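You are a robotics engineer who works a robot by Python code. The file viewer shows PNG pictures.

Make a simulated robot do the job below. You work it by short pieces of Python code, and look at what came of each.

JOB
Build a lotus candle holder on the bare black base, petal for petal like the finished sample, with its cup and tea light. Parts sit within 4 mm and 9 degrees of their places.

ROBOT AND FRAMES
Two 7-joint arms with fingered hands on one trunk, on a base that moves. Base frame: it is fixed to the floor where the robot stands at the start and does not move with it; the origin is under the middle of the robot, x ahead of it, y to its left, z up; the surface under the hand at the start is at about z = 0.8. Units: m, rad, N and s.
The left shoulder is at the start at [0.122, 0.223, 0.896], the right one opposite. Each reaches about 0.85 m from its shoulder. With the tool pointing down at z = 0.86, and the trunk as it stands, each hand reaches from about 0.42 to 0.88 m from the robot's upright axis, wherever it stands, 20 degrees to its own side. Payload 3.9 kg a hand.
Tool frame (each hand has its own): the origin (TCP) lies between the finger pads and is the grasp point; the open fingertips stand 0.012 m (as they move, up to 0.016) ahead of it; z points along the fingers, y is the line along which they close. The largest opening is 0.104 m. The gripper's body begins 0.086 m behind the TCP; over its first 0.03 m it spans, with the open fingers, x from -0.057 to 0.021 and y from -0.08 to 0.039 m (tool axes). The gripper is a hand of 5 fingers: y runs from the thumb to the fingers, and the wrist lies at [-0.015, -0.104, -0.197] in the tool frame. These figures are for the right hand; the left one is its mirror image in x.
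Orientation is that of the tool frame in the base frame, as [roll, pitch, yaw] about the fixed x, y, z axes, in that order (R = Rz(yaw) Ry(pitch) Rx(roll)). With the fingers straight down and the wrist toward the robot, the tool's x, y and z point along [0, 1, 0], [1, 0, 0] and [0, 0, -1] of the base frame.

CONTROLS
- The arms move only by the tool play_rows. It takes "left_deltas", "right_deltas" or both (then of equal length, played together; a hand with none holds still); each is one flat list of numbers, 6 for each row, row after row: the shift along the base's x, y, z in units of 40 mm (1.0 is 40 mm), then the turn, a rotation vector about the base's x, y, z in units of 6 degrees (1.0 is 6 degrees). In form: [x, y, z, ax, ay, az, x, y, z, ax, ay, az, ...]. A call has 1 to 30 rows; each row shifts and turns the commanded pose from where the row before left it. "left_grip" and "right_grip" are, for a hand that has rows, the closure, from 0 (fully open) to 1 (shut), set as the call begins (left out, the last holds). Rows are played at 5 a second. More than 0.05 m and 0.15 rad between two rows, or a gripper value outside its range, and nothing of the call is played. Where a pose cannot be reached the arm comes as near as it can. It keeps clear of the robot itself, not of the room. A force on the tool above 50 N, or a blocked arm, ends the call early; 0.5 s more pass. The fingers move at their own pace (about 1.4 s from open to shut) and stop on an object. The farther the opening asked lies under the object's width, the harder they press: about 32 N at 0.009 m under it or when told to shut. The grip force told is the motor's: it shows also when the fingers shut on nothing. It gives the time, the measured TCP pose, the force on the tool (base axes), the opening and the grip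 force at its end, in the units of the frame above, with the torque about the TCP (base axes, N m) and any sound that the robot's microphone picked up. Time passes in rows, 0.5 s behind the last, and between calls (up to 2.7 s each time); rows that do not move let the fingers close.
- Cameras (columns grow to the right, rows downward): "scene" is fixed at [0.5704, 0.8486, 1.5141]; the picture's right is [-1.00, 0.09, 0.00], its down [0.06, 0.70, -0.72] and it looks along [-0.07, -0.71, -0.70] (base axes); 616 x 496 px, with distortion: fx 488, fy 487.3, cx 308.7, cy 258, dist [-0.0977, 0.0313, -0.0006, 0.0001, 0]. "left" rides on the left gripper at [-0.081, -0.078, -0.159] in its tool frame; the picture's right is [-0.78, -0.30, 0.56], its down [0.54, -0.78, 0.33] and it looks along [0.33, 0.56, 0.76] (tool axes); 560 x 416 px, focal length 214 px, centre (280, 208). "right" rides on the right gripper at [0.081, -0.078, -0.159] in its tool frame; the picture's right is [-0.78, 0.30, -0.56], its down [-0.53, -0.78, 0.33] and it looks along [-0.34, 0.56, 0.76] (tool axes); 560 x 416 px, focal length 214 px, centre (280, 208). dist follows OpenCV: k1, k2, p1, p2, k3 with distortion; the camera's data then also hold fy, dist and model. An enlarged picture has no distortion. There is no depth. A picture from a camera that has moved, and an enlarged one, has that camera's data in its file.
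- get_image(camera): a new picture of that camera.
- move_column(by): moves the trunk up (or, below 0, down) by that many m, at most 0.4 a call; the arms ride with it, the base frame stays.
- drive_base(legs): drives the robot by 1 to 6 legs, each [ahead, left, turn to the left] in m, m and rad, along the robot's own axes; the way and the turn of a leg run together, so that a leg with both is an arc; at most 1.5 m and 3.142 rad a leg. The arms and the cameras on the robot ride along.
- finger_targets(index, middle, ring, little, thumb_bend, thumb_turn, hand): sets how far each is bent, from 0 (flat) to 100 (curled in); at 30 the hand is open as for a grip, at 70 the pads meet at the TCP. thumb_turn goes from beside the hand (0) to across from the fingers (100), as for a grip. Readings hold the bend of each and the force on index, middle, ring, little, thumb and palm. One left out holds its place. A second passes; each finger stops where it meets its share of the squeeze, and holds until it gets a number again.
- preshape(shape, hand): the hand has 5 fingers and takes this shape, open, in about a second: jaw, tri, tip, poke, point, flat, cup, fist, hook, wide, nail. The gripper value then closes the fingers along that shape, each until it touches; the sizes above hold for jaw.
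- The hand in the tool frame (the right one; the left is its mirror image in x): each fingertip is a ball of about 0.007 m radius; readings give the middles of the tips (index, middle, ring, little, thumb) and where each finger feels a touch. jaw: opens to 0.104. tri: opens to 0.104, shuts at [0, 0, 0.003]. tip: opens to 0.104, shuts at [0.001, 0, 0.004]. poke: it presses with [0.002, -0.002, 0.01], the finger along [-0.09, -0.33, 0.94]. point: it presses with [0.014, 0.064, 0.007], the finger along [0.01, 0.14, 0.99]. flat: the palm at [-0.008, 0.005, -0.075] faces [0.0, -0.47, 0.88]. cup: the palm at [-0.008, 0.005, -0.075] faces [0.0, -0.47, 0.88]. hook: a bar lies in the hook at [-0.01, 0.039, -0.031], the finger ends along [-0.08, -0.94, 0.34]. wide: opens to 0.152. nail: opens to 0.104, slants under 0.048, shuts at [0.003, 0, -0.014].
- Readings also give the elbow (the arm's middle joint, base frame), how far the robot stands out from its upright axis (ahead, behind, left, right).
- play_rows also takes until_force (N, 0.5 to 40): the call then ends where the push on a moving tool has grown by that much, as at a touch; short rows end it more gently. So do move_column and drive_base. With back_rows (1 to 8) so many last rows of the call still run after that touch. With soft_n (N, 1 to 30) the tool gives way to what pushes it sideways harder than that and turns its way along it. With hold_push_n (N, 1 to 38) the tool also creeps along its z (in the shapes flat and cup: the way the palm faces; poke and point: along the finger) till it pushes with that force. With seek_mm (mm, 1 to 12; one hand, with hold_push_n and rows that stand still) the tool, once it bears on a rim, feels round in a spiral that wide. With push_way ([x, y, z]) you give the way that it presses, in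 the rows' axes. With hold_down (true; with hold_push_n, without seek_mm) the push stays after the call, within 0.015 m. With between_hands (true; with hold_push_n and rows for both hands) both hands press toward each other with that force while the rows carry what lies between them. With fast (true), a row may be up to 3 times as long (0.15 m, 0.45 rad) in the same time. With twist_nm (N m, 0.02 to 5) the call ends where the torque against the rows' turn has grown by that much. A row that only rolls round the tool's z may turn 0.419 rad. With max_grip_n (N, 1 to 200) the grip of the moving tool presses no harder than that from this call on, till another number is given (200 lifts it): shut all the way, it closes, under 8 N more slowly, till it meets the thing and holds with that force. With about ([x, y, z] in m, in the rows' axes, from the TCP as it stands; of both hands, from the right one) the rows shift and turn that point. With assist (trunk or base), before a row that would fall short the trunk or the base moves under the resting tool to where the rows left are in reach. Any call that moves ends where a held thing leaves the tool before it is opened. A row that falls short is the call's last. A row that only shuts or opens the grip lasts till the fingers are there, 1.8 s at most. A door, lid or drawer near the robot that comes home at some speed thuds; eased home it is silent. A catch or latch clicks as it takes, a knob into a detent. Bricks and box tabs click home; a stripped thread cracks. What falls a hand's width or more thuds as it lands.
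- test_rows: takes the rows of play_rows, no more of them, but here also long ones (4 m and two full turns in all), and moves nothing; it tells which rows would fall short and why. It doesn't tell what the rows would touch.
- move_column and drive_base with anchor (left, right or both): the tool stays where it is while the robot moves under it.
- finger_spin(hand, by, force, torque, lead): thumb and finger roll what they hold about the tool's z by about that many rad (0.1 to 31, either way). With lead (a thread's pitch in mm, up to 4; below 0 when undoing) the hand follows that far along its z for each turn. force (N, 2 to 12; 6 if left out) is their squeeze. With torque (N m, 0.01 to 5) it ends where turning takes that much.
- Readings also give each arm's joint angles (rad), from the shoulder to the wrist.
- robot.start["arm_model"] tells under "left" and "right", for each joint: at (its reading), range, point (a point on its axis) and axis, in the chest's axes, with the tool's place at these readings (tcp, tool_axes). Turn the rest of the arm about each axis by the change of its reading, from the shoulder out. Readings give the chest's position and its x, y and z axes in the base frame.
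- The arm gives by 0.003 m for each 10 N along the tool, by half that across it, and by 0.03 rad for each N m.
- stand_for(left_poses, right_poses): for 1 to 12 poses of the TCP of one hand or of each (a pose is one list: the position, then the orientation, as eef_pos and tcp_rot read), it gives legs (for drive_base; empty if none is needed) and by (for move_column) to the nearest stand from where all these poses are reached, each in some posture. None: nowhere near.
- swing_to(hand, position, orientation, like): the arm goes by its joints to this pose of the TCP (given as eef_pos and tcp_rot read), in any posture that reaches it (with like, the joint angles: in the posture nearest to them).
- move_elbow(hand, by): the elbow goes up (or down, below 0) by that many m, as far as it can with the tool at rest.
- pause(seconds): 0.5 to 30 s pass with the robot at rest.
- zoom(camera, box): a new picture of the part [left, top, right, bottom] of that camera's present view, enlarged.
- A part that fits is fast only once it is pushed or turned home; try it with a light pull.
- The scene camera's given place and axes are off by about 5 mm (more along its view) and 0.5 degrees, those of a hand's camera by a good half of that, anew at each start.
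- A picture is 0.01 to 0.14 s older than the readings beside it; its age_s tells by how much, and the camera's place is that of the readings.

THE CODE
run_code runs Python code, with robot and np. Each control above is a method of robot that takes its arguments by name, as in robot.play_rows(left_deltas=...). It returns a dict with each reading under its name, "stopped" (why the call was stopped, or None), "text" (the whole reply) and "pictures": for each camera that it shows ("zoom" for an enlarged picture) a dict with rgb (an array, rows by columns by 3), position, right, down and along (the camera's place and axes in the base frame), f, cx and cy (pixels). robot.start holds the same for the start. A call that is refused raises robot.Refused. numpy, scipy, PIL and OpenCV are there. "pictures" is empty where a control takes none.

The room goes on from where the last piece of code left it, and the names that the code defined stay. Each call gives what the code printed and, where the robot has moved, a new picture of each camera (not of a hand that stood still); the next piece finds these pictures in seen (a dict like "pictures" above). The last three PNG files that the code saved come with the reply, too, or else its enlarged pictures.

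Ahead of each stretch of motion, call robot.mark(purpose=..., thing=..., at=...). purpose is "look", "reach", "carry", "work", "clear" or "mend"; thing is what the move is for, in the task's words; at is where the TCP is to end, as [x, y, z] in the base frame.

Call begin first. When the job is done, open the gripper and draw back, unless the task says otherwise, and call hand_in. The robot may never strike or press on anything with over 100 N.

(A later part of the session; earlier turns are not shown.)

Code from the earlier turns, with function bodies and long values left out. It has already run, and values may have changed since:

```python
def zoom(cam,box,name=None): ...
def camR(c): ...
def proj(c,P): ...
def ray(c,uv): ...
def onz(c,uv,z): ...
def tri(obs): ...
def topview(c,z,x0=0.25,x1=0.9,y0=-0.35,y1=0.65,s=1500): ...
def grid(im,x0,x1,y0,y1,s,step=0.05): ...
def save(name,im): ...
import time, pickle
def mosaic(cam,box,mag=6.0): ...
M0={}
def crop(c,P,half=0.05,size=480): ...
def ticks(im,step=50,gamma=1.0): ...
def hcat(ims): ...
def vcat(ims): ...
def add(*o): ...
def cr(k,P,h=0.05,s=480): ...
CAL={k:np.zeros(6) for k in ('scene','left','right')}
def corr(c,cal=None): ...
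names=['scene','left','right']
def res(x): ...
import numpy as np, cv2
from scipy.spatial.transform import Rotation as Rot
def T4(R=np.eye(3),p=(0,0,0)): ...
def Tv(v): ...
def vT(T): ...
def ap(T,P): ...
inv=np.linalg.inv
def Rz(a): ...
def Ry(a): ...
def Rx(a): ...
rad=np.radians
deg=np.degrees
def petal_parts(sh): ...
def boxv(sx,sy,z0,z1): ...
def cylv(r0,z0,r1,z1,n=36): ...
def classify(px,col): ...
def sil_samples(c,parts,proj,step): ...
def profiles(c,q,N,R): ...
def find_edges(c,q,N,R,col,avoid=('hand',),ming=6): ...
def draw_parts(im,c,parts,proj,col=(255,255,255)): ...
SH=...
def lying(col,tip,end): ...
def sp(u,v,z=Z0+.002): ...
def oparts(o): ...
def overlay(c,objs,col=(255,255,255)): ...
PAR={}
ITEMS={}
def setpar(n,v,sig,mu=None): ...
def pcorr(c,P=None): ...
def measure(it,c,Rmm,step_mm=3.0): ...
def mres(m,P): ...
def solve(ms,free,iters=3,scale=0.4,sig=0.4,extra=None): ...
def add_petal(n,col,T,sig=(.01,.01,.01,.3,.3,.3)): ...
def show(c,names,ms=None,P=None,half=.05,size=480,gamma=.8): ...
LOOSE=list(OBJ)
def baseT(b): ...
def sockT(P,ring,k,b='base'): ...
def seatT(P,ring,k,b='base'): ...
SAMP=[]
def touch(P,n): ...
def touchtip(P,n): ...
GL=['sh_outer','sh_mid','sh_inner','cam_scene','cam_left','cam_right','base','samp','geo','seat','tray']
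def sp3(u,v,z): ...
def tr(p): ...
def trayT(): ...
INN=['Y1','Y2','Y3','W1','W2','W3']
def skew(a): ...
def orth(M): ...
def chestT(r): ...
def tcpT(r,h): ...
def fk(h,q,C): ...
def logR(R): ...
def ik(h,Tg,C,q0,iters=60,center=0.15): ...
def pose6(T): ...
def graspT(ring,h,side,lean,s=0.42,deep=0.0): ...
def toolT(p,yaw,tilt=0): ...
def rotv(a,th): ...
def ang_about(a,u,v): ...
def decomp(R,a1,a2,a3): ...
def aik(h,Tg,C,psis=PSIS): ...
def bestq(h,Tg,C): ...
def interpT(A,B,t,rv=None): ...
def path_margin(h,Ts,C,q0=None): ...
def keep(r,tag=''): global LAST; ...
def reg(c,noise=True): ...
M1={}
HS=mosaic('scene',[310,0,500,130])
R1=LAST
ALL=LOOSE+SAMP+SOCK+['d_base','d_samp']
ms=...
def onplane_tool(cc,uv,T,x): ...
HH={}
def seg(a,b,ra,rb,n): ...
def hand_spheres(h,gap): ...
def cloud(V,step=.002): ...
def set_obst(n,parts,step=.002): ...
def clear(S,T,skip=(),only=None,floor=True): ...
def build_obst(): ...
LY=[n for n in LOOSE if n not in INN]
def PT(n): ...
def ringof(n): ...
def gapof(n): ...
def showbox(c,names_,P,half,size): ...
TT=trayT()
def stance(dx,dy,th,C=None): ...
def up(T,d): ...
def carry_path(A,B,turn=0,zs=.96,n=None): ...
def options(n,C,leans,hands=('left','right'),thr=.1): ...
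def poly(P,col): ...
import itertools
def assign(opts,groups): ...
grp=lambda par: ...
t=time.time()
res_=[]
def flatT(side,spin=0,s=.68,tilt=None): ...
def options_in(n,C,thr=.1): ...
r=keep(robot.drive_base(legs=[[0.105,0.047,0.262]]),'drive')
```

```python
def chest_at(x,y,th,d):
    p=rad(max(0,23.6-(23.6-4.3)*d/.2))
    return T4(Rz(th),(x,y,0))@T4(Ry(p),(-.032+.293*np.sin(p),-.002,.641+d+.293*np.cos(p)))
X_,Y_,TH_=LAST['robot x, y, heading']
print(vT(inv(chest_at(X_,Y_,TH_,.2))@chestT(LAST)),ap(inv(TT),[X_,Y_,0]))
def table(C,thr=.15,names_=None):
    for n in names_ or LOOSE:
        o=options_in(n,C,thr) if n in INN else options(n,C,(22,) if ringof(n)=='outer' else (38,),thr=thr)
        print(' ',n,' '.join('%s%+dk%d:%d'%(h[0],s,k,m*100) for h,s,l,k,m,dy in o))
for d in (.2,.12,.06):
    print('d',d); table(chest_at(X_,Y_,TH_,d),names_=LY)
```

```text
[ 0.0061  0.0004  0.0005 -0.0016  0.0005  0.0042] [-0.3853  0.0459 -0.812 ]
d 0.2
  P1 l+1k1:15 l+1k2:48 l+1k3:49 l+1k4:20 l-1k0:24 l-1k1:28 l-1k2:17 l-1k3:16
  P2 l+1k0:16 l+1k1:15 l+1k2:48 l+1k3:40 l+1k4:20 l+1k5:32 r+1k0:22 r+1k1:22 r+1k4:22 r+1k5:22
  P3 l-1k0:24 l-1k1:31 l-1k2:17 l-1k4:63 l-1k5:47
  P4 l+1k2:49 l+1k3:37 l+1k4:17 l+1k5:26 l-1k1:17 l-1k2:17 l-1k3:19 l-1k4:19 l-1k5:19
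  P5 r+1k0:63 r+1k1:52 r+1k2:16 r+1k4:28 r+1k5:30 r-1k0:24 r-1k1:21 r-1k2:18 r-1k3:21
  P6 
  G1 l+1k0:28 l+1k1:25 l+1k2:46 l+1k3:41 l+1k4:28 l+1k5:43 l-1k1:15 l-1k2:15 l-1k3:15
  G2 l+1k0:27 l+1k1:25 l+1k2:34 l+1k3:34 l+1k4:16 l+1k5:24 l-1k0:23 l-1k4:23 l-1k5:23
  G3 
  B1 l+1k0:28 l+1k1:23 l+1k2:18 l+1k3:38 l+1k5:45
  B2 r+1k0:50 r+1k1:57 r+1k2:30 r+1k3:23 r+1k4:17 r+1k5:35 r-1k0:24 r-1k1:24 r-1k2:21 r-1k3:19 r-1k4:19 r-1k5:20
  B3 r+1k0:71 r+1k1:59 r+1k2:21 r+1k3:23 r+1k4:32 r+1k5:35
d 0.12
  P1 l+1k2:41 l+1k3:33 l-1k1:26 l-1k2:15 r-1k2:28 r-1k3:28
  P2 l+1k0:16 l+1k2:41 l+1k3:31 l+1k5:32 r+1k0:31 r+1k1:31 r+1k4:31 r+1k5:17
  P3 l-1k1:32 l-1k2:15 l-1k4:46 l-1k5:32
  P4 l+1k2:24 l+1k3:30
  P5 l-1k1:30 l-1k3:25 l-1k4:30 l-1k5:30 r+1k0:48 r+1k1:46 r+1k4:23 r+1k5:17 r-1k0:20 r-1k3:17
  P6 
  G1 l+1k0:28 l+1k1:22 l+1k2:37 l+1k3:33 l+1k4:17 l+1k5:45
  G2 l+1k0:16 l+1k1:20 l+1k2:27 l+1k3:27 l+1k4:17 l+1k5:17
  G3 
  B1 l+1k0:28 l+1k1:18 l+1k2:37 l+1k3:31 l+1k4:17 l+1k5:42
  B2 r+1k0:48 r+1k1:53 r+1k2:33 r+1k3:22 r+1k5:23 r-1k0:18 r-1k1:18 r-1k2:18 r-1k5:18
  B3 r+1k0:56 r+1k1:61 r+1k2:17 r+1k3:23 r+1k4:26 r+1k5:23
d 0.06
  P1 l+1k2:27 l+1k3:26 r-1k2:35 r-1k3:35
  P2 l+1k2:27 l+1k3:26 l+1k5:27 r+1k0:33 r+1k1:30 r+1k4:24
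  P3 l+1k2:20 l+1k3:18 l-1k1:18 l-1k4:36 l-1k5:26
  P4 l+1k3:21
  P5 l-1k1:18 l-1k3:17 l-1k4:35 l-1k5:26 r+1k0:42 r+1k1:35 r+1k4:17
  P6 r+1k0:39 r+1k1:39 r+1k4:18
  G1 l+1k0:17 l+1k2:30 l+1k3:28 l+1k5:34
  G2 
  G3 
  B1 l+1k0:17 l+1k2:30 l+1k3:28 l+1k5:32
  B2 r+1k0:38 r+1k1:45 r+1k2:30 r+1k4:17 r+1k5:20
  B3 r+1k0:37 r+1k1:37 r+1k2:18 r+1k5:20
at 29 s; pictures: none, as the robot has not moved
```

```python
for ty in (.046,-.04,-.12):
    p=ap(TT,[-.386,ty,0])
    for th in (7,20,35):
        for d in (.2,.12):
            C=chest_at(p[0]+.005,p[1],rad(th),d)
            s=''
            for n,l in (('G3',30),('P6',45)):
                o=options(n,C,(l,),thr=.15); s+=' | '+n+' '+' '.join('%s%+dk%d:%d'%(h[0],s_,k,m*100) for h,s_,l,k,m,dy in o)
            print(ty,th,d,s)
```

```text
0.046 7 0.2  | G3  | P6 
0.046 7 0.12  | G3 r-1k0:23 r-1k1:24 r-1k3:24 r-1k4:21 r-1k5:16 | P6 r+1k0:39 r+1k1:57 r+1k4:26
0.046 20 0.2  | G3 r-1k0:34 r-1k1:28 r-1k3:40 r-1k4:21 r-1k5:22 | P6 r+1k0:35 r+1k1:54 r+1k2:24 r+1k3:21
0.046 20 0.12  | G3 r-1k0:38 r-1k1:16 r-1k3:35 r-1k4:27 r-1k5:20 | P6 r+1k0:20 r+1k1:57 r+1k2:22 r+1k3:19
0.046 35 0.2  | G3 r-1k0:28 r-1k3:27 r-1k4:18 r-1k5:20 | P6 r+1k1:53 r+1k2:33
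0.046 35 0.12  | G3 r-1k0:25 r-1k4:28 | P6 r+1k1:43 r+1k2:28
-0.04 7 0.2  | G3  | P6 
-0.04 7 0.12  | G3 l-1k0:20 l-1k3:22 l-1k4:34 l-1k5:40 | P6 r+1k0:49 r+1k1:53 r+1k5:31
-0.04 20 0.2  | G3  | P6 r+1k0:44 r+1k1:60 r+1k2:19 r+1k5:27
-0.04 20 0.12  | G3 r-1k0:22 r-1k1:41 r-1k2:19 r-1k3:44 r-1k4:28 r-1k5:19 | P6 r+1k0:28 r+1k1:45 r+1k2:18 r+1k4:20
-0.04 35 0.2  | G3 r-1k0:31 r-1k1:34 r-1k3:30 r-1k4:19 r-1k5:21 | P6 r+1k0:22 r+1k1:57 r+1k2:33 r+1k3:18
-0.04 35 0.12  | G3 r-1k0:31 r-1k1:22 r-1k3:23 r-1k4:34 r-1k5:17 | P6 r+1k1:44 r+1k2:30
-0.12 7 0.2  | G3  | P6 r+1k0:43 r+1k1:24 r+1k5:33
-0.12 7 0.12  | G3 l-1k0:17 l-1k3:21 l-1k4:31 l-1k5:52 | P6 r+1k0:54 r+1k1:30 r+1k5:28
-0.12 20 0.2  | G3  | P6 r+1k0:59 r+1k1:56 r+1k5:47
-0.12 20 0.12  | G3 r-1k1:25 r-1k2:28 r-1k3:28 r-1k4:28 | P6 r+1k0:45 r+1k1:41 r+1k5:38
-0.12 35 0.2  | G3 r-1k0:23 r-1k1:43 r-1k2:33 r-1k3:40 r-1k4:17 r-1k5:18 | P6 r+1k0:37 r+1k1:59 r+1k2:27 r+1k5:28
-0.12 35 0.12  | G3 r-1k0:24 r-1k1:39 r-1k2:19 r-1k3:32 r-1k4:37 | P6 r+1k0:22 r+1k1:47 r+1k2:17 r+1k5:19
at 29 s; pictures: none, as the robot has not moved
```

```python
src6=r'''
def dense(W,blend=.05):
    W=[np.array(w) for w in W]
    L=[max(np.linalg.norm(b[:3,3]-a[:3,3]),.3*np.linalg.norm(logR(b[:3,:3]@a[:3,:3].T)),1e-9) for a,b in zip(W[:-1],W[1:])]
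    bl=np.ones(len(W))*blend if np.isscalar(blend) else np.r_[0,blend,0]
    out=[]; start=W[0]
    for i in range(len(L)):
        if i<len(L)-1:
            r=min(bl[i+1],L[i]*(.8 if i==0 else .5),L[i+1]*(.8 if i==len(L)-2 else .5))
            a=interpT(W[i],W[i+1],1-r/L[i]); b=interpT(W[i+1],W[i+2],r/L[i+1])
        else: a=W[-1]
        out+=[interpT(start,a,t) for t in np.linspace(0,1,max(2,int(L[i]/.004)),endpoint=False)]
        if i<len(L)-1:
            out+=[interpT(interpT(a,W[i+1],t),interpT(W[i+1],b,t),t) for t in np.linspace(0,1,14,endpoint=False)]; start=b
    return out+[W[-1]]
def timed(D,v=.04,w=.135,n=None,ease=2.5):
    s=np.r_[0,np.cumsum([max(np.linalg.norm(b[:3,3]-a[:3,3])/v,np.linalg.norm(logR(b[:3,:3]@a[:3,:3].T))/w,1e-9) for a,b in zip(D[:-1],D[1:])])]
    prof=lambda n:np.minimum(1,np.minimum(np.arange(n)+.8,np.arange(n)[::-1]+.6)/ease)
    if n is None:
        n=1
        while prof(n).sum()<s[-1]: n+=1
    u=np.cumsum(prof(n)); u*=s[-1]/u[-1]; out=[]
    for x in u:
        i=min(np.searchsorted(s,x,'right')-1,len(D)-2); out.append(interpT(D[i],D[i+1],min(1,(x-s[i])/(s[i+1]-s[i]))))
    return out
def rows_of(T0,Ts):
    R=[]
    for T in Ts:
        R+=list((T[:3,3]-T0[:3,3])/.04)+list(logR(T[:3,:3]@T0[:3,:3].T)/rad(6)); T0=T
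    return [round(float(x),5) for x in R]
def cur(h): return tcpT(LAST,h)
def plan(h,W,blend=.05,T0=None,**k): return timed(dense([cur(h) if T0 is None else T0]+list(W),blend),**k)
def held_spheres(ring,Tp):
    P=np.vstack([cloud(p,.004) for p in petal_parts(PAR['sh_'+ring])]); return np.c_[ap(Tp,P),np.zeros(len(P))]
def check(h,Ts,gap,skip=(),held=None,T0=None,verbose=True):
    S=hand_spheres(h,gap); D=[cur(h) if T0 is None else T0]+Ts
    D=[interpT(a,b,t) for a,b in zip(D[:-1],D[1:]) for t in (.5,1)]
    c=[clear(S,T,skip) for T in D]; i=int(np.argmin([x[0] for x in c]))
    s='%s rows %d hand clear %.1f %s @%.1f'%(h,len(Ts),c[i][0]*1000,c[i][1],(i+1)/2)
    if held is not None:
        c2=[clear(held,T,skip) for T in D[3:]]; j=int(np.argmin([x[0] for x in c2])); s+=' | held clear %.1f %s @%.1f'%(c2[j][0]*1000,c2[j][1],(j+4)/2)
    if T0 is None: s+=' | margin %.2f'%path_margin(h,[cur(h)]+Ts,chestT(LAST),np.array(LAST[h+'_joint angles']))
    if verbose: print(s)
    return c[i][0]
def test(**P):
    r=robot.test_rows(**{h+'_deltas':rows_of(cur(h),Ts) for h,Ts in P.items()}); return r['text']
def play(P,tag='',**kw):
    r=keep(robot.play_rows(**{h+'_deltas':rows_of(cur(h),Ts) for h,Ts in P.items()},**kw),tag)
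    for h,Ts in P.items():
        T=cur(h); e=(T[:3,3]-Ts[-1][:3,3])*1000; a=deg(logR(T[:3,:3]@Ts[-1][:3,:3].T))
        print('%s %s at %s err %s mm %s deg F %s w %.4f gf %.1f ff %s q %s'%(tag,h,T[:3,3],e.round(1),a.round(1),r[h+'_force'],r[h+'_width'],r[h+'_grasp_force'],np.array(r[h+'_finger forces'])[[0,4]],np.round(r[h+'_joint angles'],2)))
    ex=[l for l in r['text'].split('\n') if not l.startswith(('left_','right_','time_s','trunk','robot x','stands','chest'))]
    if ex: print('   ',' / '.join(ex))
    return r
def mark(p,thing,T): robot.mark(purpose=p,thing=thing,at=[round(float(x),4) for x in T[:3,3]])
def back(T,d): return T@T4(p=(0,0,-d))
def grip_for(gap): return float(np.clip(1-gap/.104,0,1))
CAMT={}
for h in ('left','right'):
    c=robot.start['pictures'][h]; CAMT[h]=inv(tcpT(robot.start,h))@T4(camR(c).T,c['position'])
def cam_at(h,T):
    M=T@CAMT[h]; return dict(position=M[:3,3],right=M[:3,0],down=M[:3,1],along=M[:3,2],f=214.,cx=280.,cy=208.,name=h)
SCN={k:v for k,v in robot.start['pictures']['scene'].items() if k!='rgb'}; SCN['name']='scene'
def shot(cam,P,half=.05):
    "sharp picture of the ball round P"
    c=pcorr(SCN if cam=='scene' else cam_at(cam,cur(cam))); P=np.asarray(P,float)
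    if (P-c['position'])@c['along']<.04: return None
    uv=proj(c,P+half*Rot.random(60,random_state=0).apply([1,0,0])); W,H=(616,496) if cam=='scene' else (560,416)
    lo=np.maximum(uv.min(0),0); hi=np.minimum(uv.max(0),[W,H])
    if (hi-lo).min()<8: return None
    mag=6.0 if max((hi-lo)/[W,H])<1/3.2 else 4.0
    return reg(mosaic(cam,[lo[0],lo[1],hi[0],hi[1]],mag))
'''
open('lib6.py','w').write(src6); exec(src6)
G=graspT('outer','left',1,rad(22)); A=PT('G1')@G
PL=plan('left',[up(back(A,.05),.10),back(A,.045)]); check('left',PL,.06)
GB=graspT('outer','right',1,rad(22)); AB=PT('B2')@GB
for off in ([0,0,.15],[0,-.03,.15],[-.05,-.03,.18]):
    T=AB.copy(); T[:3,3]+=off; c=cam_at('right',T); print(T[:3,3],c['position'],proj(c,[seatT(PAR,'outer',k)[:3,3] for k in range(6)]).round(0).tolist())
T=AB.copy(); T[:3,3]+=[0,-.03,.15]
PR=plan('right',[T]); check('right',PR,.06)
print(test(left=PL)); print(test(right=PR))
```

```text
left rows 13 hand clear 38.4 W1 @13.0 | margin 0.20
[ 0.5528 -0.1596  0.9818] [ 0.5417 -0.2385  1.1602] [[286.0, 159.0], [275.0, 137.0], [248.0, 129.0], [226.0, 141.0], [234.0, 165.0], [266.0, 174.0]]
[ 0.5528 -0.1896  0.9818] [ 0.5417 -0.2685  1.1602] [[291.0, 151.0], [281.0, 131.0], [254.0, 122.0], [233.0, 133.0], [242.0, 156.0], [273.0, 165.0]]
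[ 0.5028 -0.1896  1.0118] [ 0.4917 -0.2685  1.1902] [[306.0, 170.0], [295.0, 149.0], [270.0, 142.0], [252.0, 154.0], [261.0, 176.0], [290.0, 184.0]]
right rows 14 hand clear 159.0 tray @14.0 | margin -1.00
every row is in reach
left fingertips at the last pose, as now bent (base frame): [[0.623, 0.382, 0.868], [0.56, 0.385, 0.916], [0.56, 0.396, 0.931], [0.561, 0.404, 0.941], [0.509, 0.411, 0.869]]
right hand would fall short: row 8, 9, 10, 11, 12, 13, 14 (row 8: joint 7 at its end (1 is at the shoulder); short by 0.01 m and 0.052 rad; another posture of the arm reaches the last pose; with assist the robot looks for a place from which the rows are in reach)
right fingertips at the last pose, as now bent (base frame): [[0.539, -0.134, 0.983], [0.554, -0.132, 0.976], [0.571, -0.13, 0.973], [0.592, -0.129, 0.986], [0.558, -0.25, 0.981]]
at 31 s; pictures: scene
```

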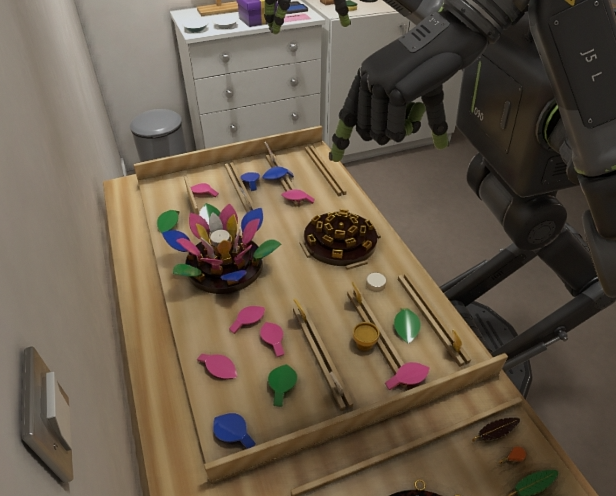

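```python
def best_paths(h,Ts,C):
    "per branch: least margin and the joint path"
    data=[aik(h,T,C) for T in Ts]
    if any(d is None for d in data): return []
    cost=lambda mg:np.where(mg>0,np.exp(-8*np.minimum(mg,.8)),50-100*mg)
    val=cost(data[0][1]); bp=[]
    for i in range(1,len(Ts)):
        Qp,Q=data[i-1][0],data[i][0]; cand=[]
        for s in range(-2,3):
            d=np.abs(np.roll(Qp,s,1)-Q).max(-1); cand.append(np.roll(val,s,1)+np.where(d<.9,.02*d*d,1e3))
        cand=np.array(cand); bp.append(cand.argmin(0)-2); val=cand.min(0)+cost(data[i][1])
    out=[]
    for b in range(4):
        j=val[b].argmin(); js=[j]
        for s in bp[::-1]: j=(j-s[b,j])%72; js.append(j)
        js=js[::-1]; q=np.array([d[0][b,j] for d,j in zip(data,js)]); m=min(d[1][b,j] for d,j in zip(data,js))
        if val[b].min()<900 and m>0: out.append((round(float(m),2),b,q,np.array([d[2][j] for d,j in zip(data,js)])))
    return sorted(out,key=lambda x:-x[0])
def branch(h):
    Q,mg,_=aik(h,cur(h),chestT(LAST)); d=np.abs(Q-LAST[h+'_joint angles']).max(-1); return int(d.min(1).argmin())
CH=chestT(LAST); print('now',branch('left'),LAST['left_joint angles'],branch('right'),LAST['right_joint angles'])
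for n,h,k in [('G1','left',4),('G2','left',2),('B1','left',3),('B1','left',5),('B2','right',1),('B3','right',5),('B2','right',5),('B3','right',1)]:
    G=graspT('outer',h,1,rad(22)); P,dy=carry_path(PT(n)@G,seatT(PAR,'outer',k)@G)
    for m,b,q,el in best_paths(h,P,CH): print(n,k,'m',m,'branch',b,q[0].round(2),q[-1].round(2),el[0].round(2),el[-1].round(2))
```

```text
now 3 [1.902, 0.977, -0.822, 1.7, 1.393, -2.007, 0.6] 2 [2.199, 0.391, -1.23, 1.648, -1.635, 1.88, -1.909]
G1 4 m 0.27 branch 2 [ 1.75  0.93 -2.09  1.74 -2.44  0.83 -2.37] [ 1.25  0.47 -1.48  2.21 -2.48  1.23 -1.63] [0.23 0.53 1.14] [0.31 0.42 1.02]
G1 4 m 0.27 branch 3 [ 1.43  0.98 -1.65  1.74  0.67 -0.96  0.57] [ 1.25  0.47 -1.48  2.21  0.67 -1.23  1.51] [0.21 0.53 1.09] [0.31 0.42 1.02]
G2 2 m 0.34 branch 2 [ 1.74  0.93 -2.08  1.69 -0.94  1.62  0.2 ] [ 1.76  0.38 -1.99  1.59 -0.73  1.42  1.77] [0.23 0.53 1.14] [0.34 0.39 1.16]
G2 2 m 0.17 branch 3 [ 1.42  0.99 -1.64  1.69  2.05 -1.79 -2.84] [ 1.7   0.4  -1.9   1.59  2.35 -1.47 -1.32] [0.21 0.54 1.09] [0.34 0.4  1.14]
B1 3 m 0.36 branch 3 [ 1.53  0.36 -1.84  0.61  0.97 -1.31  1.01] [ 1.31  0.65 -1.44  2.03  1.72 -1.   -0.07] [0.35 0.39 1.09] [0.28 0.47 1.04]
B1 5 m 0.44 branch 2 [ 1.53  0.36 -1.84  0.61 -2.17  1.31 -2.13] [ 1.79  0.06 -1.96  1.93 -2.21  1.56 -0.36] [0.35 0.39 1.09] [0.37 0.29 1.17]
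B1 5 m 0.31 branch 3 [ 1.53  0.36 -1.84  0.61  0.97 -1.31  1.01] [ 1.66  0.1  -1.84  1.93  0.84 -1.68  2.68] [0.35 0.39 1.09] [0.37 0.31 1.13]
B2 1 m 0.58 branch 2 [ 1.56  0.74 -1.85  1.09 -0.73  1.39  1.86] [ 1.53  0.21 -1.63  1.36 -0.95  1.21  1.24] [ 0.38 -0.37  1.1 ] [ 0.43 -0.2   1.09]
B2 1 m 0.52 branch 3 [ 1.44  0.76 -1.62  1.09  2.26 -1.46 -1.22] [ 1.48  0.21 -1.55  1.36  2.12 -1.26 -1.87] [ 0.38 -0.37  1.08] [ 0.43 -0.2   1.08]
B3 5 m 0.33 branch 2 [ 1.59  1.08 -1.91  1.68 -1.75  0.43 -2.33] [ 1.76  0.48 -1.94  2.16 -2.44  1.27 -2.02] [ 0.31 -0.45  1.11] [ 0.42 -0.29  1.16]
B3 5 m 0.33 branch 3 [ 1.46  1.09 -1.74  1.68  1.37 -0.49  0.78] [ 1.76  0.48 -1.94  2.16  0.71 -1.27  1.13] [ 0.3  -0.45  1.1 ] [ 0.42 -0.29  1.16]
B2 5 m 0.33 branch 3 [ 1.44  0.76 -1.62  1.09  2.26 -1.46 -1.22] [ 1.26  0.53 -1.41  2.16  0.55 -1.55  0.74] [ 0.38 -0.37  1.08] [ 0.39 -0.31  1.02]
B3 1 m 0.61 branch 3 [ 1.32  1.1  -1.56  1.68  1.34 -0.56  0.75] [ 1.48  0.21 -1.55  1.36  2.12 -1.26 -1.87] [ 0.3  -0.45  1.08] [ 0.43 -0.2   1.08]
at 31 s; pictures: none, as the robot has not moved
```

```python
def like_for(h,T,b,C=None):
    Q,mg,_=aik(h,T,chestT(LAST) if C is None else C); j=mg[b].argmax(); return Q[b,j],mg[b,j]
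def sim_swing(h,q1,gap=.1,held=None,skip=()):
    q0=np.array(LAST[h+'_joint angles']); C=chestT(LAST); out=[]
    for t in np.linspace(0,1,13):
        T,P,A=fk(h,q0*(1-t)+q1*t,C); out.append((T[:3,3].round(2).tolist(),round(clear(hand_spheres(h,gap),T,skip)[0],3)))
    return out
TPARK=AB.copy(); TPARK[:3,3]+=[0,-.03,.15]
qR,m=like_for('right',TPARK,3); print(qR,m); print(sim_swing('right',qR))
mark('reach','green petal',PL[-1])
r=play({'left':PL},'reach G1',left_grip=grip_for(.062))
print(r['left_fingertips'],r['left_bend'])
```

```text
[ 1.8466  0.827  -1.8401  1.1452  2.4663 -1.624  -1.1413] 0.3830933986564151
[([0.48, 0.03, 1.24], np.float64(0.421)), ([0.44, 0.09, 1.23], np.float64(0.392)), ([0.41, 0.13, 1.26], np.float64(0.41)), ([0.41, 0.16, 1.32], np.float64(0.461)), ([0.46, 0.16, 1.39], np.float64(0.487)), ([0.56, 0.13, 1.44], np.float64(0.486)), ([0.68, 0.06, 1.43], np.float64(0.462)), ([0.77, -0.01, 1.36], np.float64(0.412)), ([0.82, -0.09, 1.24], np.float64(0.344)), ([0.8, -0.15, 1.12], np.float64(0.276)), ([0.74, -0.18, 1.02], np.float64(0.182)), ([0.64, -0.19, 0.98], np.float64(0.142)), ([0.55, -0.19, 0.98], np.float64(0.159))]
reach G1 left at [0.5668 0.3968 0.8692] err [-0.8 -0.1  0.1] mm [-0.3  0.2 -0.2] deg F [-0.7, 0.0, 0.2] w 0.0624 gf 0.0 ff [0.  0.1] q [ 1.26  0.98 -1.31  1.83  0.68 -1.17  0.44]
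    left joints allow a turn about the tool's z of: [3.142, -1.396] / stops so far: 1
[[-0.0001, 0.0376, 0.0042], [0.009, -0.0047, -0.0467], [0.0246, -0.0072, -0.0554], [0.0364, -0.0081, -0.0622], [0.0001, -0.0395, 0.003]] [46.0, 93.0, 95.0, 96.0, 46.0, 100.0]
at 35 s; pictures: scene, left
```

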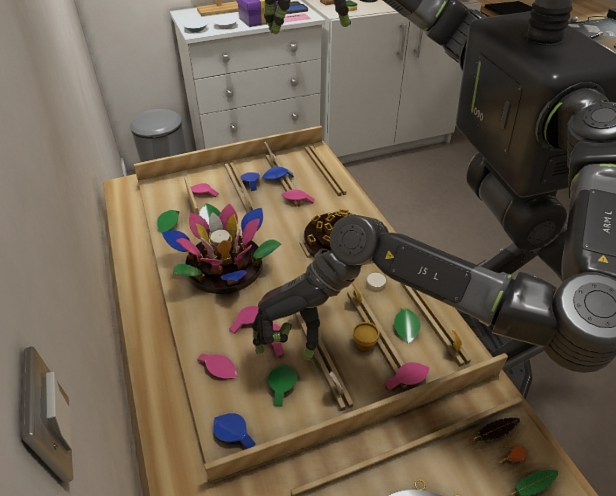

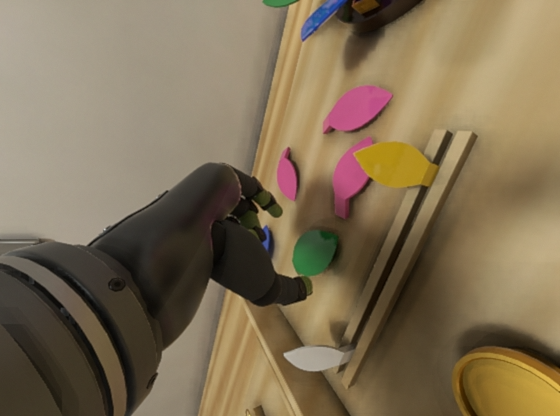

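```python
def refit(newpics,items,Rs=(3,1.5,1.2),free=None):
    global MS
    for Rmm in Rs:
        new=[m for m in (measure(ITEMS[n],c,Rmm) for n in items for c in newpics) if m]
        ids={id(c) for c in newpics}
        allm=[m for m in MS if id(m['c']) not in ids]+new
        pids=list({m['c']['pid'] for m in allm if m['c']['name']!='scene'})
        r=solve(allm,(free or LOOSE+GL+SAMP)+pids,2,scale=Rmm/4)
    MS=allm; rr=np.concatenate([mres(m,PAR) for m in new]); print('fit all %.3f (%d) new %.3f (%d)'%(r[0],r[1],np.median(abs(rr)),len(rr)))
    return r,new
def calinfo(r):
    for k in CAL: print(k,(PAR['cam_'+k][:3]*1000).round(2),deg(PAR['cam_'+k][3:]).round(3),(r[2]['cam_'+k][:3]*1000).round(2))
    for k in ('base','tray'): print(k,PAR[k],r[2][k])
MS=ms
cL=reg(mosaic('left',[255,70,470,400])); cS=shot('scene',cur('left')[:3,3],.075); cR=reg(mosaic('right',[20,80,290,345]))
old=PT('G1').copy()
r_,new=refit([cL,cR],ALL); calinfo(r_); print('G1 moved',vT(inv(old)@PT('G1')))
def tipsim(c,h,rd=None,half=.05,size=600,items=(),P=None):
    rd=rd or LAST; T=tcpT(rd,h); k=crop(pcorr(c),T[:3,3] if P is None else P,half,size); im=(255*(k['rgb']/255.)**.7).astype(np.uint8)
    for p,rr in zip(np.array(rd[h+'_fingertips'])[[0,4]],(.007,.007)):
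        draw_parts(im,k,[ap(T,p)+rr*Rot.random(300,random_state=1).apply([1,0,0])],proj,(255,0,0))
    for n in items: draw_parts(im,k,ITEMS[n]['fn'](PAR),proj,(0,255,255))
    return im
save('a.png',hcat([tipsim(cS,'left',half=.065,items=['G1']),tipsim(cL,'left',half=.065,items=['G1'])]))
```

```text
fit all 0.096 (10221) new 0.090 (1825)
scene [-2.54  1.95  4.02] [0.022 0.404 0.529] [1.72 0.98 1.12]
left [-0.91  2.66  0.88] [-0.047 -0.245  0.146] [0.9  1.01 1.32]
right [-0.06  5.64 -0.88] [ 0.404 -0.24   0.136] [0.98 1.   1.43]
base [0.4266 0.0861 0.8084 0.2689] [0.0013 0.001  0.0012 0.0019]
tray [0.8084] [0.0012]
G1 moved [ 0.002  -0.0007 -0.0031  0.003  -0.      0.0008]
at 35 s; pictures: a.png
```

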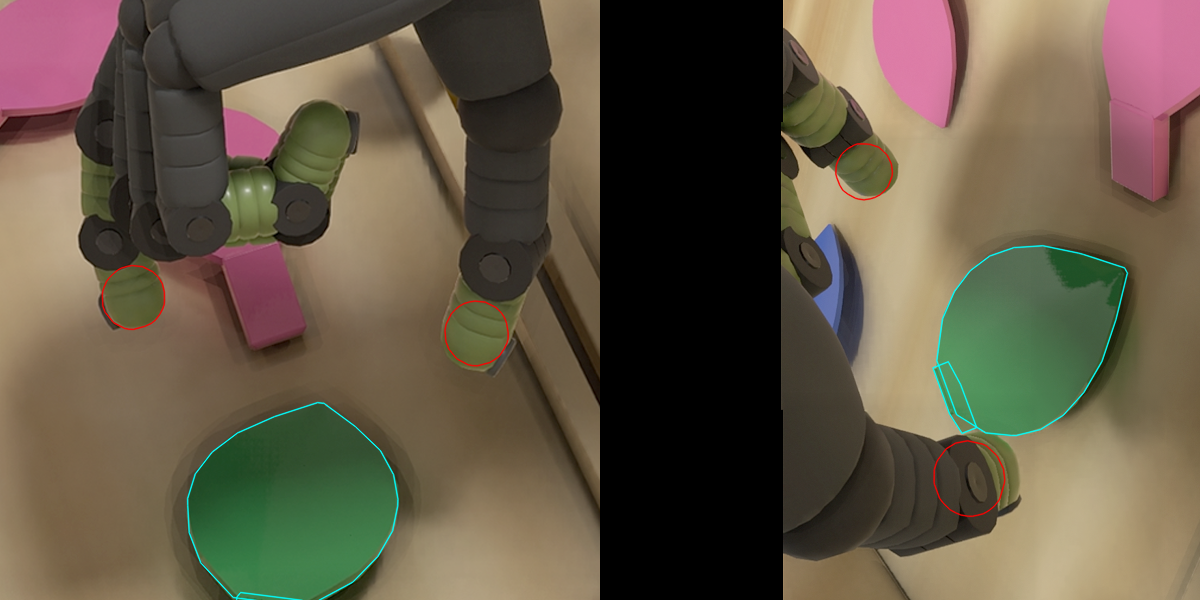

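```python
_cl=classify
def classify(px,col):
    if col=='tip':
        px=np.clip(px,0,255).astype(np.float32); sh=px.shape[:-1]; hsv=cv2.cvtColor(px.reshape(-1,1,3)/255,cv2.COLOR_RGB2HSV).reshape(*sh,3)
        return (hsv[...,0]>58)&(hsv[...,0]<102)&(hsv[...,1]>.3)&(hsv[...,2]>.1)
    return _cl(px,col)
i_=np.arange(900)+.5; ph_=np.arccos(1-2*i_/900); th_=np.pi*(1+5**.5)*i_; SPH=np.c_[np.cos(th_)*np.sin(ph_),np.sin(th_)*np.sin(ph_),np.cos(ph_)]
setpar('tip0',[0,0,0,.0068],[.0003,.0007,.001,.001]); setpar('tip4',[0,0,0,.008],[.0003,.001,.001,.001])
def tip_items(h,rd,tag):
    T=tcpT(rd,h); out=[]
    for f,sg in ((0,1),(4,-1)):
        n='tip_%s_%s_%d'%(tag,h,f); p=np.array(rd[h+'_fingertips'][f]); mir=np.array([1 if h=='left' else -1,1,1])
        good=(SPH[:,2]>.1)&(SPH[:,1]*sg<.35)
        ITEMS[n]=dict(name=n,col='tip',avoid=('dark',) if False else (),deps=['tip%d'%f],stepk=.3,fn=lambda P,p=p,f=f,T=T,mir=mir:[ap(T,p+P['tip%d'%f][:3]*mir+P['tip%d'%f][3]*SPH)],sel=lambda I,J,good=good:good[I]&good[J])
        out.append(n)
    return out
GL2=GL+['tip0','tip4']
for c in (HS,HH['left'],HH['right']): reg(c)
HH['left']['pid']=M1['left']['pid']; HH['right']['pid']=M1['right']['pid']
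tl1=tip_items('left',R1,'a'); tr1=tip_items('right',R1,'a'); tl2=tip_items('left',LAST,'b')
for Rmm in (3,2,1.2):
    TM=[m for m in (measure(ITEMS[n],c,Rmm) for ns,c in ((tl1,HS),(tr1[1:],HS),(tl1,HH['left']),(tr1,HH['right']),(tl2,cS),(tl2,cL)) for n in ns) if m]
    allm=MS+TM; pids=list({m['c']['pid'] for m in allm if m['c']['name']!='scene'})
    r_=solve(allm,LOOSE+GL2+SAMP+pids,3,scale=Rmm/3)
calinfo(r_); print(PAR['tip0']*1000,PAR['tip4']*1000)
for m in TM: print(m['it']['name'],m['c']['name'],len(m['I']),np.round(np.percentile(mres(m,PAR),[20,50,80]),2))
for k in pids: print(k,(PAR[k][:3]*1000).round(2),deg(PAR[k][3:]).round(3))
```

```text
scene [-1.84  0.88  1.55] [-0.009  0.357  0.544] [0.61 0.4  0.31]
left [-2.3   2.93 -0.09] [-0.027 -0.287  0.126] [0.36 0.43 0.57]
right [ 0.24  4.9  -2.58] [ 0.442 -0.212  0.14 ] [0.34 0.45 0.59]
base [0.4268 0.0868 0.8099 0.269 ] [0.0005 0.0001 0.0005 0.0006]
tray [0.8099] [0.0005]
[ 0.088   0.0684 -0.0433  6.5862] [ 0.4264 -0.119   0.0938  7.7008]
tip_a_left_0 scene 14 [-1.   -0.36  0.29]
tip_a_left_4 scene 20 [-0.35 -0.23 -0.09]
tip_a_right_4 scene 15 [-0.05  0.06  0.43]
tip_a_left_0 left 25 [-0.02  0.15  0.29]
tip_a_left_4 left 15 [-0.25 -0.13  0.12]
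tip_a_right_0 right 15 [-0.13 -0.04  0.11]
tip_a_right_4 right 11 [0.01 0.15 0.63]
tip_b_left_0 scene 15 [-0.05  0.08  0.17]
tip_b_left_4 scene 16 [0.04 0.05 0.18]
tip_b_left_0 left 18 [-0.24 -0.18 -0.1 ]
tip_b_left_4 left 4 [1.06 1.09 1.15]
pic6 [-0.54  0.08 -0.44] [ 0.02  -0.034 -0.015]
pic3 [ 0.17 -0.14 -0.91] [-0.031  0.015  0.009]
pic2 [ 1.05 -0.5  -0.28] [ 0.019  0.048 -0.003]
pic7 [-0.59  0.51  0.71] [-0.041 -0.029  0.024]
pic9 [-0.69  0.7   1.26] [-0.015  0.017 -0.022]
pic5 [ 0.53 -0.39 -0.37] [ 0.069 -0.044  0.02 ]
at 35 s; pictures: none, as the robot has not moved
```

```python
src7=r'''
HSIG=np.r_[[.0007]*3,[.0015]*3]
def hid(h,rd=None):
    rd=rd or LAST; n='h_%s_%s_%s'%(h,rd[h+'_eef_pos'],rd[h+'_tcp_rot'])
    if n not in PAR: setpar(n,np.zeros(6),HSIG)
    return n
def reg(c,rd=None):
    if c['name']=='scene': c['pid']=None; return c
    rd=rd or LAST; c['T']=tcpT(rd,c['name']); c['pid']=hid(c['name'],rd); return c
def pcorr(c,P=None):
    P=PAR if P is None else P
    o=corr(c,P['cam_'+c['name']])
    if c.get('pid') in P and 'T' in c:
        D=c['T']@Tv(P[c['pid']])@inv(c['T']); o['position']=ap(D,o['position'])
        for k in ('right','down','along'): o[k]=D[:3,:3]@o[k]
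    return o
def trueT(h,rd=None,P=None):
    rd=rd or LAST; return tcpT(rd,h)@Tv((P or PAR)[hid(h,rd)])
def tip_items(h,rd,tag):
    T=tcpT(rd,h); out=[]; hn=hid(h,rd)
    for f,sg in ((0,1),(4,-1)):
        n='tip_%s_%s_%d'%(tag,h,f); p=np.array(rd[h+'_fingertips'][f]); mir=np.array([1 if h=='left' else -1,1,1])
        good=(SPH[:,2]>.1)&(SPH[:,1]*sg<.35)
        ITEMS[n]=dict(name=n,col='tip',avoid=(),deps=['tip%d'%f,hn],stepk=.3,fn=lambda P,p=p,f=f,T=T,mir=mir:[ap(T@Tv(P[hn]),p+P['tip%d'%f][:3]*mir+P['tip%d'%f][3]*SPH)],sel=lambda I,J,good=good:good[I]&good[J])
        out.append(n)
    return out
'''
open('lib7.py','w').write(src7); exec(src7)
src2b=open('lib2.py').read(); i0=src2b.index('def solve'); i1=src2b.index('def add_petal')
exec(src2b[i0:i1].replace("deps=[d for d in deps if d in off]","deps=[d for d in dict.fromkeys(deps) if d in off]"))
for k in names: reg(M0[k],robot.start); reg(M1[k],R1)
reg(HS); reg(cS); reg(HH['left'],R1); reg(HH['right'],R1); reg(cL); reg(cR)
tl1=tip_items('left',R1,'a'); tr1=tip_items('right',R1,'a'); tl2=tip_items('left',LAST,'b')
def hpars(ms_): return list({d for m in ms_ for d in m['it']['deps']+[m['c'].get('pid')] if d and d.startswith('h_')})
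for Rmm in (3,2,1.2):
    TM=[m for m in (measure(ITEMS[n],c,Rmm) for ns,c in ((tl1,HS),(tr1[1:],HS),(tl1,HH['left']),(tr1,HH['right']),(tl2,cS),(tl2,cL)) for n in ns) if m]
    allm=MS+TM
    r_=solve(allm,LOOSE+GL2+SAMP+hpars(allm),3,scale=Rmm/3)
MS=allm
calinfo(r_); print(PAR['tip0']*1000,PAR['tip4']*1000,r_[:2])
for m in TM: print(m['it']['name'],m['c']['name'],len(m['I']),np.round(np.percentile(mres(m,PAR),[20,50,80]),2))
for k in hpars(allm): print(k,(PAR[k][:3]*1000).round(2),deg(PAR[k][3:]).round(3))
for k in SH: print(k,PAR['sh_'+k]*1000)
print(PAR['geo'],PAR['seat'])
```

```text
scene [-2.35  0.96  1.34] [0.006 0.381 0.526] [0.93 0.63 1.05]
left [-3.06  2.85 -0.14] [-0.059 -0.221  0.153] [0.46 0.49 0.64]
right [ 0.49  3.87 -2.66] [ 0.381 -0.209  0.126] [0.46 0.51 0.64]
base [0.4269 0.0869 0.8103 0.269 ] [0.0006 0.0003 0.0008 0.0011]
tray [0.8103] [0.0008]
[-0.3281  0.015   0.0854  6.3129] [0.1695 0.0916 0.2463 7.4591] (np.float64(0.10055934786323736), 10390)
tip_a_left_0 scene 14 [-1.37 -0.84 -0.11]
tip_a_left_4 scene 20 [-0.47 -0.39 -0.22]
tip_a_right_4 scene 16 [-0.15 -0.05  0.22]
tip_a_left_0 left 24 [-0.18 -0.01  0.17]
tip_a_left_4 left 15 [-0.18 -0.02  0.13]
tip_a_right_0 right 15 [-0.14  0.01  0.05]
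tip_a_right_4 right 11 [-0.11  0.02  0.37]
tip_b_left_0 scene 15 [0.18 0.33 0.5 ]
tip_b_left_4 scene 16 [0.2  0.41 0.52]
tip_b_left_0 left 18 [-0.05  0.01  0.06]
tip_b_left_4 left 5 [0.79 0.83 0.98]
h_right_[0.4343, -0.0494, 1.0432]_[-3.14, 0.0, 1.571] [ 0.15 -0.81 -0.85] [ 0.007 -0.008  0.011]
h_left_[0.438, 0.3329, 1.039]_[-3.14, 0.002, 1.572] [-1.57  0.13  0.32] [-0.025 -0.035  0.007]
h_left_[0.4372, 0.3329, 1.2391]_[3.142, 0.002, 1.57] [ 0.39  0.39 -0.53] [-0.06  -0.003 -0.021]
h_right_[0.4854, 0.0322, 1.2433]_[-3.141, 0.0, 1.698] [-0.33 -0.35  1.73] [-0.008 -0.019 -0.021]
h_left_[0.5668, 0.3968, 0.8692]_[-3.134, -0.439, 1.319] [ 0.96 -0.04  0.1 ] [0.055 0.049 0.024]
h_right_[0.4347, -0.0472, 1.2439]_[3.141, 0.0, 1.573] [ 0.18  0.26 -0.67] [-0.031  0.077 -0.058]
outer [  13.8932    4.7046   22.5715 1002.8162   62.7375    2.8363    2.0422    8.1843   17.08     21.4306   23.4561   23.3801   21.1239   16.7627    9.5948
    0.767 ]
mid [ 13.8159   4.788   22.9041 655.4701  57.8901   2.2101   2.0424   8.7648  14.853   18.1139  19.7078  19.5253  17.553   13.8942   7.9473   0.7059]
inner [ 13.885    4.7225  22.763  334.0534  48.4385   1.5371   1.9232   7.953   10.2007  12.2949  13.313   13.1737  11.8071   9.3006   5.245    0.3683]
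[0.0659 0.0454 0.0284 0.0296 0.0396 0.0496 0.0103 0.0192 0.012  0.0778 0.0166] [0.0189 0.029  0.0385]
at 35 s; pictures: none, as the robot has not moved
```

```python
def cmd(h,Ttrue): 
    "reading at which the tool is truly at Ttrue"
    return Ttrue@inv(trueT(h))@cur(h)
def cmdw(h,Ttrue):
    D=cur(h); Tt=trueT(h); o=Ttrue.copy(); o[:3,3]+=D[:3,3]-Tt[:3,3]; o[:3,:3]=Ttrue[:3,:3]@Tt[:3,:3].T@D[:3,:3]; return o
build_obst(); set_obst('walls',ITEMS['wall0']['fn'](PAR)+ITEMS['wall1']['fn'](PAR),.003); set_obst('sign',ITEMS['sign']['fn'](PAR))
G=graspT('outer','left',1,rad(22),deep=.001); A=cmdw('left',PT('G1')@G)
P=plan('left',[A],v=.014); check('left',P,.062)
mark('reach','green petal',A)
r=play({'left':P},'descend')
def hold(h,n=1): return [cur(h)]*n
r=play({'left':hold('left')},'grip',left_grip=1.0,max_grip_n=8)
print(r['left_fingertips'],r['left_bend'],r['left_moment']); print([k for k in r if 'touch' in k],r['text'][-600:])
```

```text
left rows 6 hand clear 4.6 tray @6.0 | margin 0.70
descend left at [0.5718 0.4174 0.8265] err [0.1 0.1 0.9] mm [ 0.4  0.1 -0. ] deg F [-0.5, 0.5, 0.0] w 0.0624 gf 0.0 ff [0. 0.] q [ 1.2   0.98 -1.35  1.75  0.62 -1.04  0.46]
    left joints allow a turn about the tool's z of: [3.142, -1.571] / stops so far: 1
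grip left at [0.5723 0.4173 0.8271] err [ 0.5 -0.1  0.6] mm [0. 0. 0.] deg F [-0.4, -0.6, 1.6] w 0.0403 gf 7.8 ff [7.1 7. ] q [ 1.2   0.98 -1.35  1.75  0.62 -1.04  0.46]
    left joints allow a turn about the tool's z of: [3.142, -1.571] / stops so far: 1
[[0.0008, 0.025, 0.0049], [0.0093, -0.0039, -0.0532], [0.0255, -0.0074, -0.0616], [0.0358, -0.0069, -0.0655], [-0.0001, -0.0296, 0.003]] [55.0, 97.0, 99.0, 100.0, 54.0, 100.0] [-0.01, 0.02, 0.01]
['left_touch'] right_fingertips: [[0.0061, 0.0584, 0.0031], [-0.011, 0.059, 0.0044], [-0.0278, 0.0596, 0.0004], [-0.0428, 0.0573, -0.019], [0.0, -0.059, 0.0019]]
right_joint angles: [2.197, 0.391, -1.23, 1.651, -1.635, 1.88, -1.908]
right_elbow: [0.3776, -0.2657, 1.3007]
left joints allow a turn about the tool's z of: [3.142, -1.571]
trunk travel left (down, up): [-0.249, 0.143]
robot x, y, heading: [0.0445, 0.028, 0.121]
stands out: [0.611, 0.394, 0.558, 0.401]
chest position: [0.0423, 0.0258, 1.1348]
chest axes: [[0.9894, 0.1246, -0.0748], [-0.125, 0.9922, -0.001], [0.0741, 0.0104, 0.9972]]
stops so far: 1
at 39 s; pictures: scene, left
```

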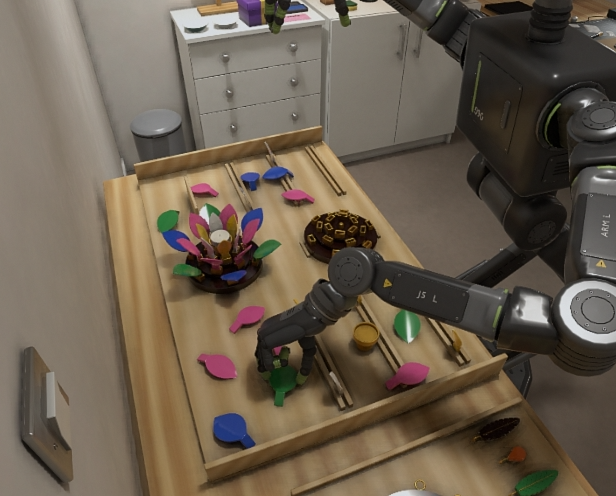

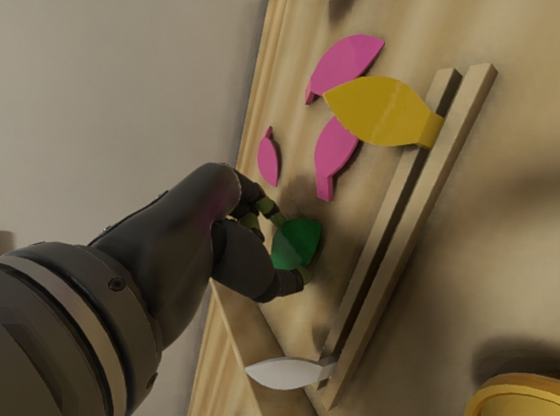

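```python
print(LAST['left_touch'])
Pc=cur('left')[:3,3]; cS=shot('scene',Pc,.05); cL=shot('left',Pc,.05)
def track(n,pics,T0=None,Rs=(4,2.5,1.2,1.0),name=None,sig=(.005,.005,.005,.25,.25,.25),col=None,hfree=False):
    nm=name or n+'_t'; it=add_petal(nm,col or ITEMS[n]['col'],PT(n) if T0 is None else T0,sig)
    for Rmm in Rs:
        ms_=[m for m in (measure(it,c,Rmm,2.0) for c in pics if c is not None) if m]
        r=solve(ms_,[nm],3,scale=Rmm/4,extra=[])
    print('track',n,'res %.2f'%r[0],[(m['c']['name'],len(m['I']),m['n0'],round(float(np.median(abs(mres(m,PAR)))),2)) for m in ms_],'sd',(r[2][nm][:3]*1000).round(2),deg(r[2][nm][3:]).round(2))
    return PT(nm),ms_
Tp,ms_=track('G1',[cS,cL])
d=vT(inv(PT('G1'))@Tp); print('moved',d[:3]*1000,deg(d[3:]))
print('tips in petal',ap(inv(Tp)@trueT('left'),np.array(LAST['left_fingertips'])[[0,4]]),'nominal',G[:3,3]+G[:3,2]*.004)
save('a.png',hcat([tipsim(cS,'left',half=.045,items=['G1_t']),tipsim(cL,'left',half=.045,items=['G1_t'])]))
```

```text
[[-0.0002, 0.0206, 0.0038], None, None, None, [-0.001, -0.0249, 0.0053]]
track G1 res 0.12 [('scene', 46, 97, 0.23), ('left', 44, 80, 0.11)] sd [0.22 0.16 0.2 ] [0.49 0.35 0.47]
moved [ 0.4476 -0.7978 -0.2652] [ 1.6417 -1.3053  1.9975]
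tips in petal [[ 0.0217  0.0268  0.0374]
 [ 0.0199 -0.0277  0.0411]] nominal [0.0211 0.     0.0381]
at 39 s; pictures: a.png
```

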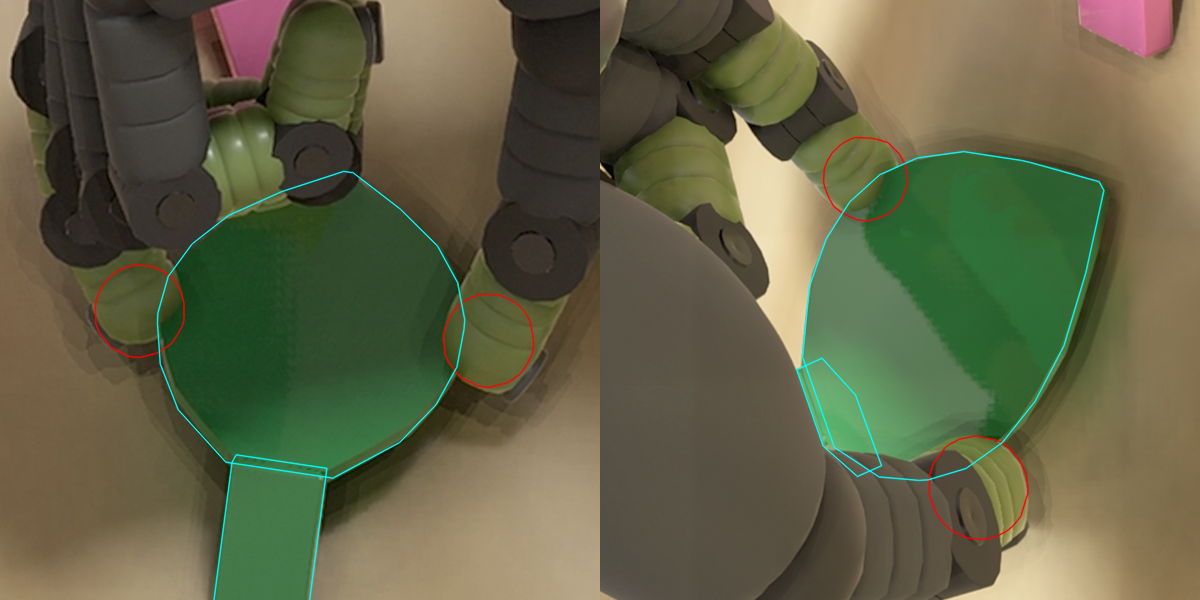

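```python
Tin0=inv(trueT('left'))@Tp
B=seatT(PAR,'outer',4)@inv(Tin0)
mark('carry','green petal',up(B,.03))
P=plan('left',[up(cur('left'),.05)],v=.02)
r=play({'left':P},'lift')
Pc=cur('left')[:3,3]; cS=shot('scene',Pc,.05); cL=shot('left',Pc,.05)
Tp,ms_=track('G1',[cS,cL],T0=trueT('left')@Tin0)
Tin=inv(trueT('left'))@Tp; d=vT(inv(Tin0)@Tin); print('in-hand change',d[:3]*1000,deg(d[3:]),LAST['left_touch'])
save('a.png',hcat([tipsim(cS,'left',half=.045,items=['G1_t'],size=450),tipsim(cL,'left',half=.045,items=['G1_t'],size=450)]))
```

```text
STOPPED lift stopped in row 3 (left hand): the held thing left the tool; the commanded pose is now the measured one
lift left at [0.572  0.4174 0.8358] err [ -0.3   0.1 -41.3] mm [0. 0. 0.] deg F [0.5, -0.3, -0.2] w 0.0165 gf 0.1 ff [0.1 0. ] q [ 1.2   0.99 -1.34  1.76  0.63 -1.06  0.44]
    left joints allow a turn about the tool's z of: [3.142, -1.571] / stops so far: 1 / stopped in row 3 (left hand): the held thing left the tool; the commanded pose is now the measured one
track G1 res 0.14 [('scene', 37, 94, 0.13), ('left', 5, 80, 0.1)] sd [0.84 0.21 0.66] [0.67 0.89 0.72]
Traceback (most recent call last):
  File "code41", line 9, in <module>
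    Tin=inv(trueT('left'))@Tp; d=vT(inv(Tin0)@Tin); print('in-hand change',d[:3]*1000,deg(d[3:]),LAST['left_touch'])
                                                                                                 ~~~~^^^^^^^^^^^^^^
KeyError: 'left_touch'
at 41 s; pictures: scene, left, 209_zoom.png, 210_zoom.png, 211_zoom.png
```

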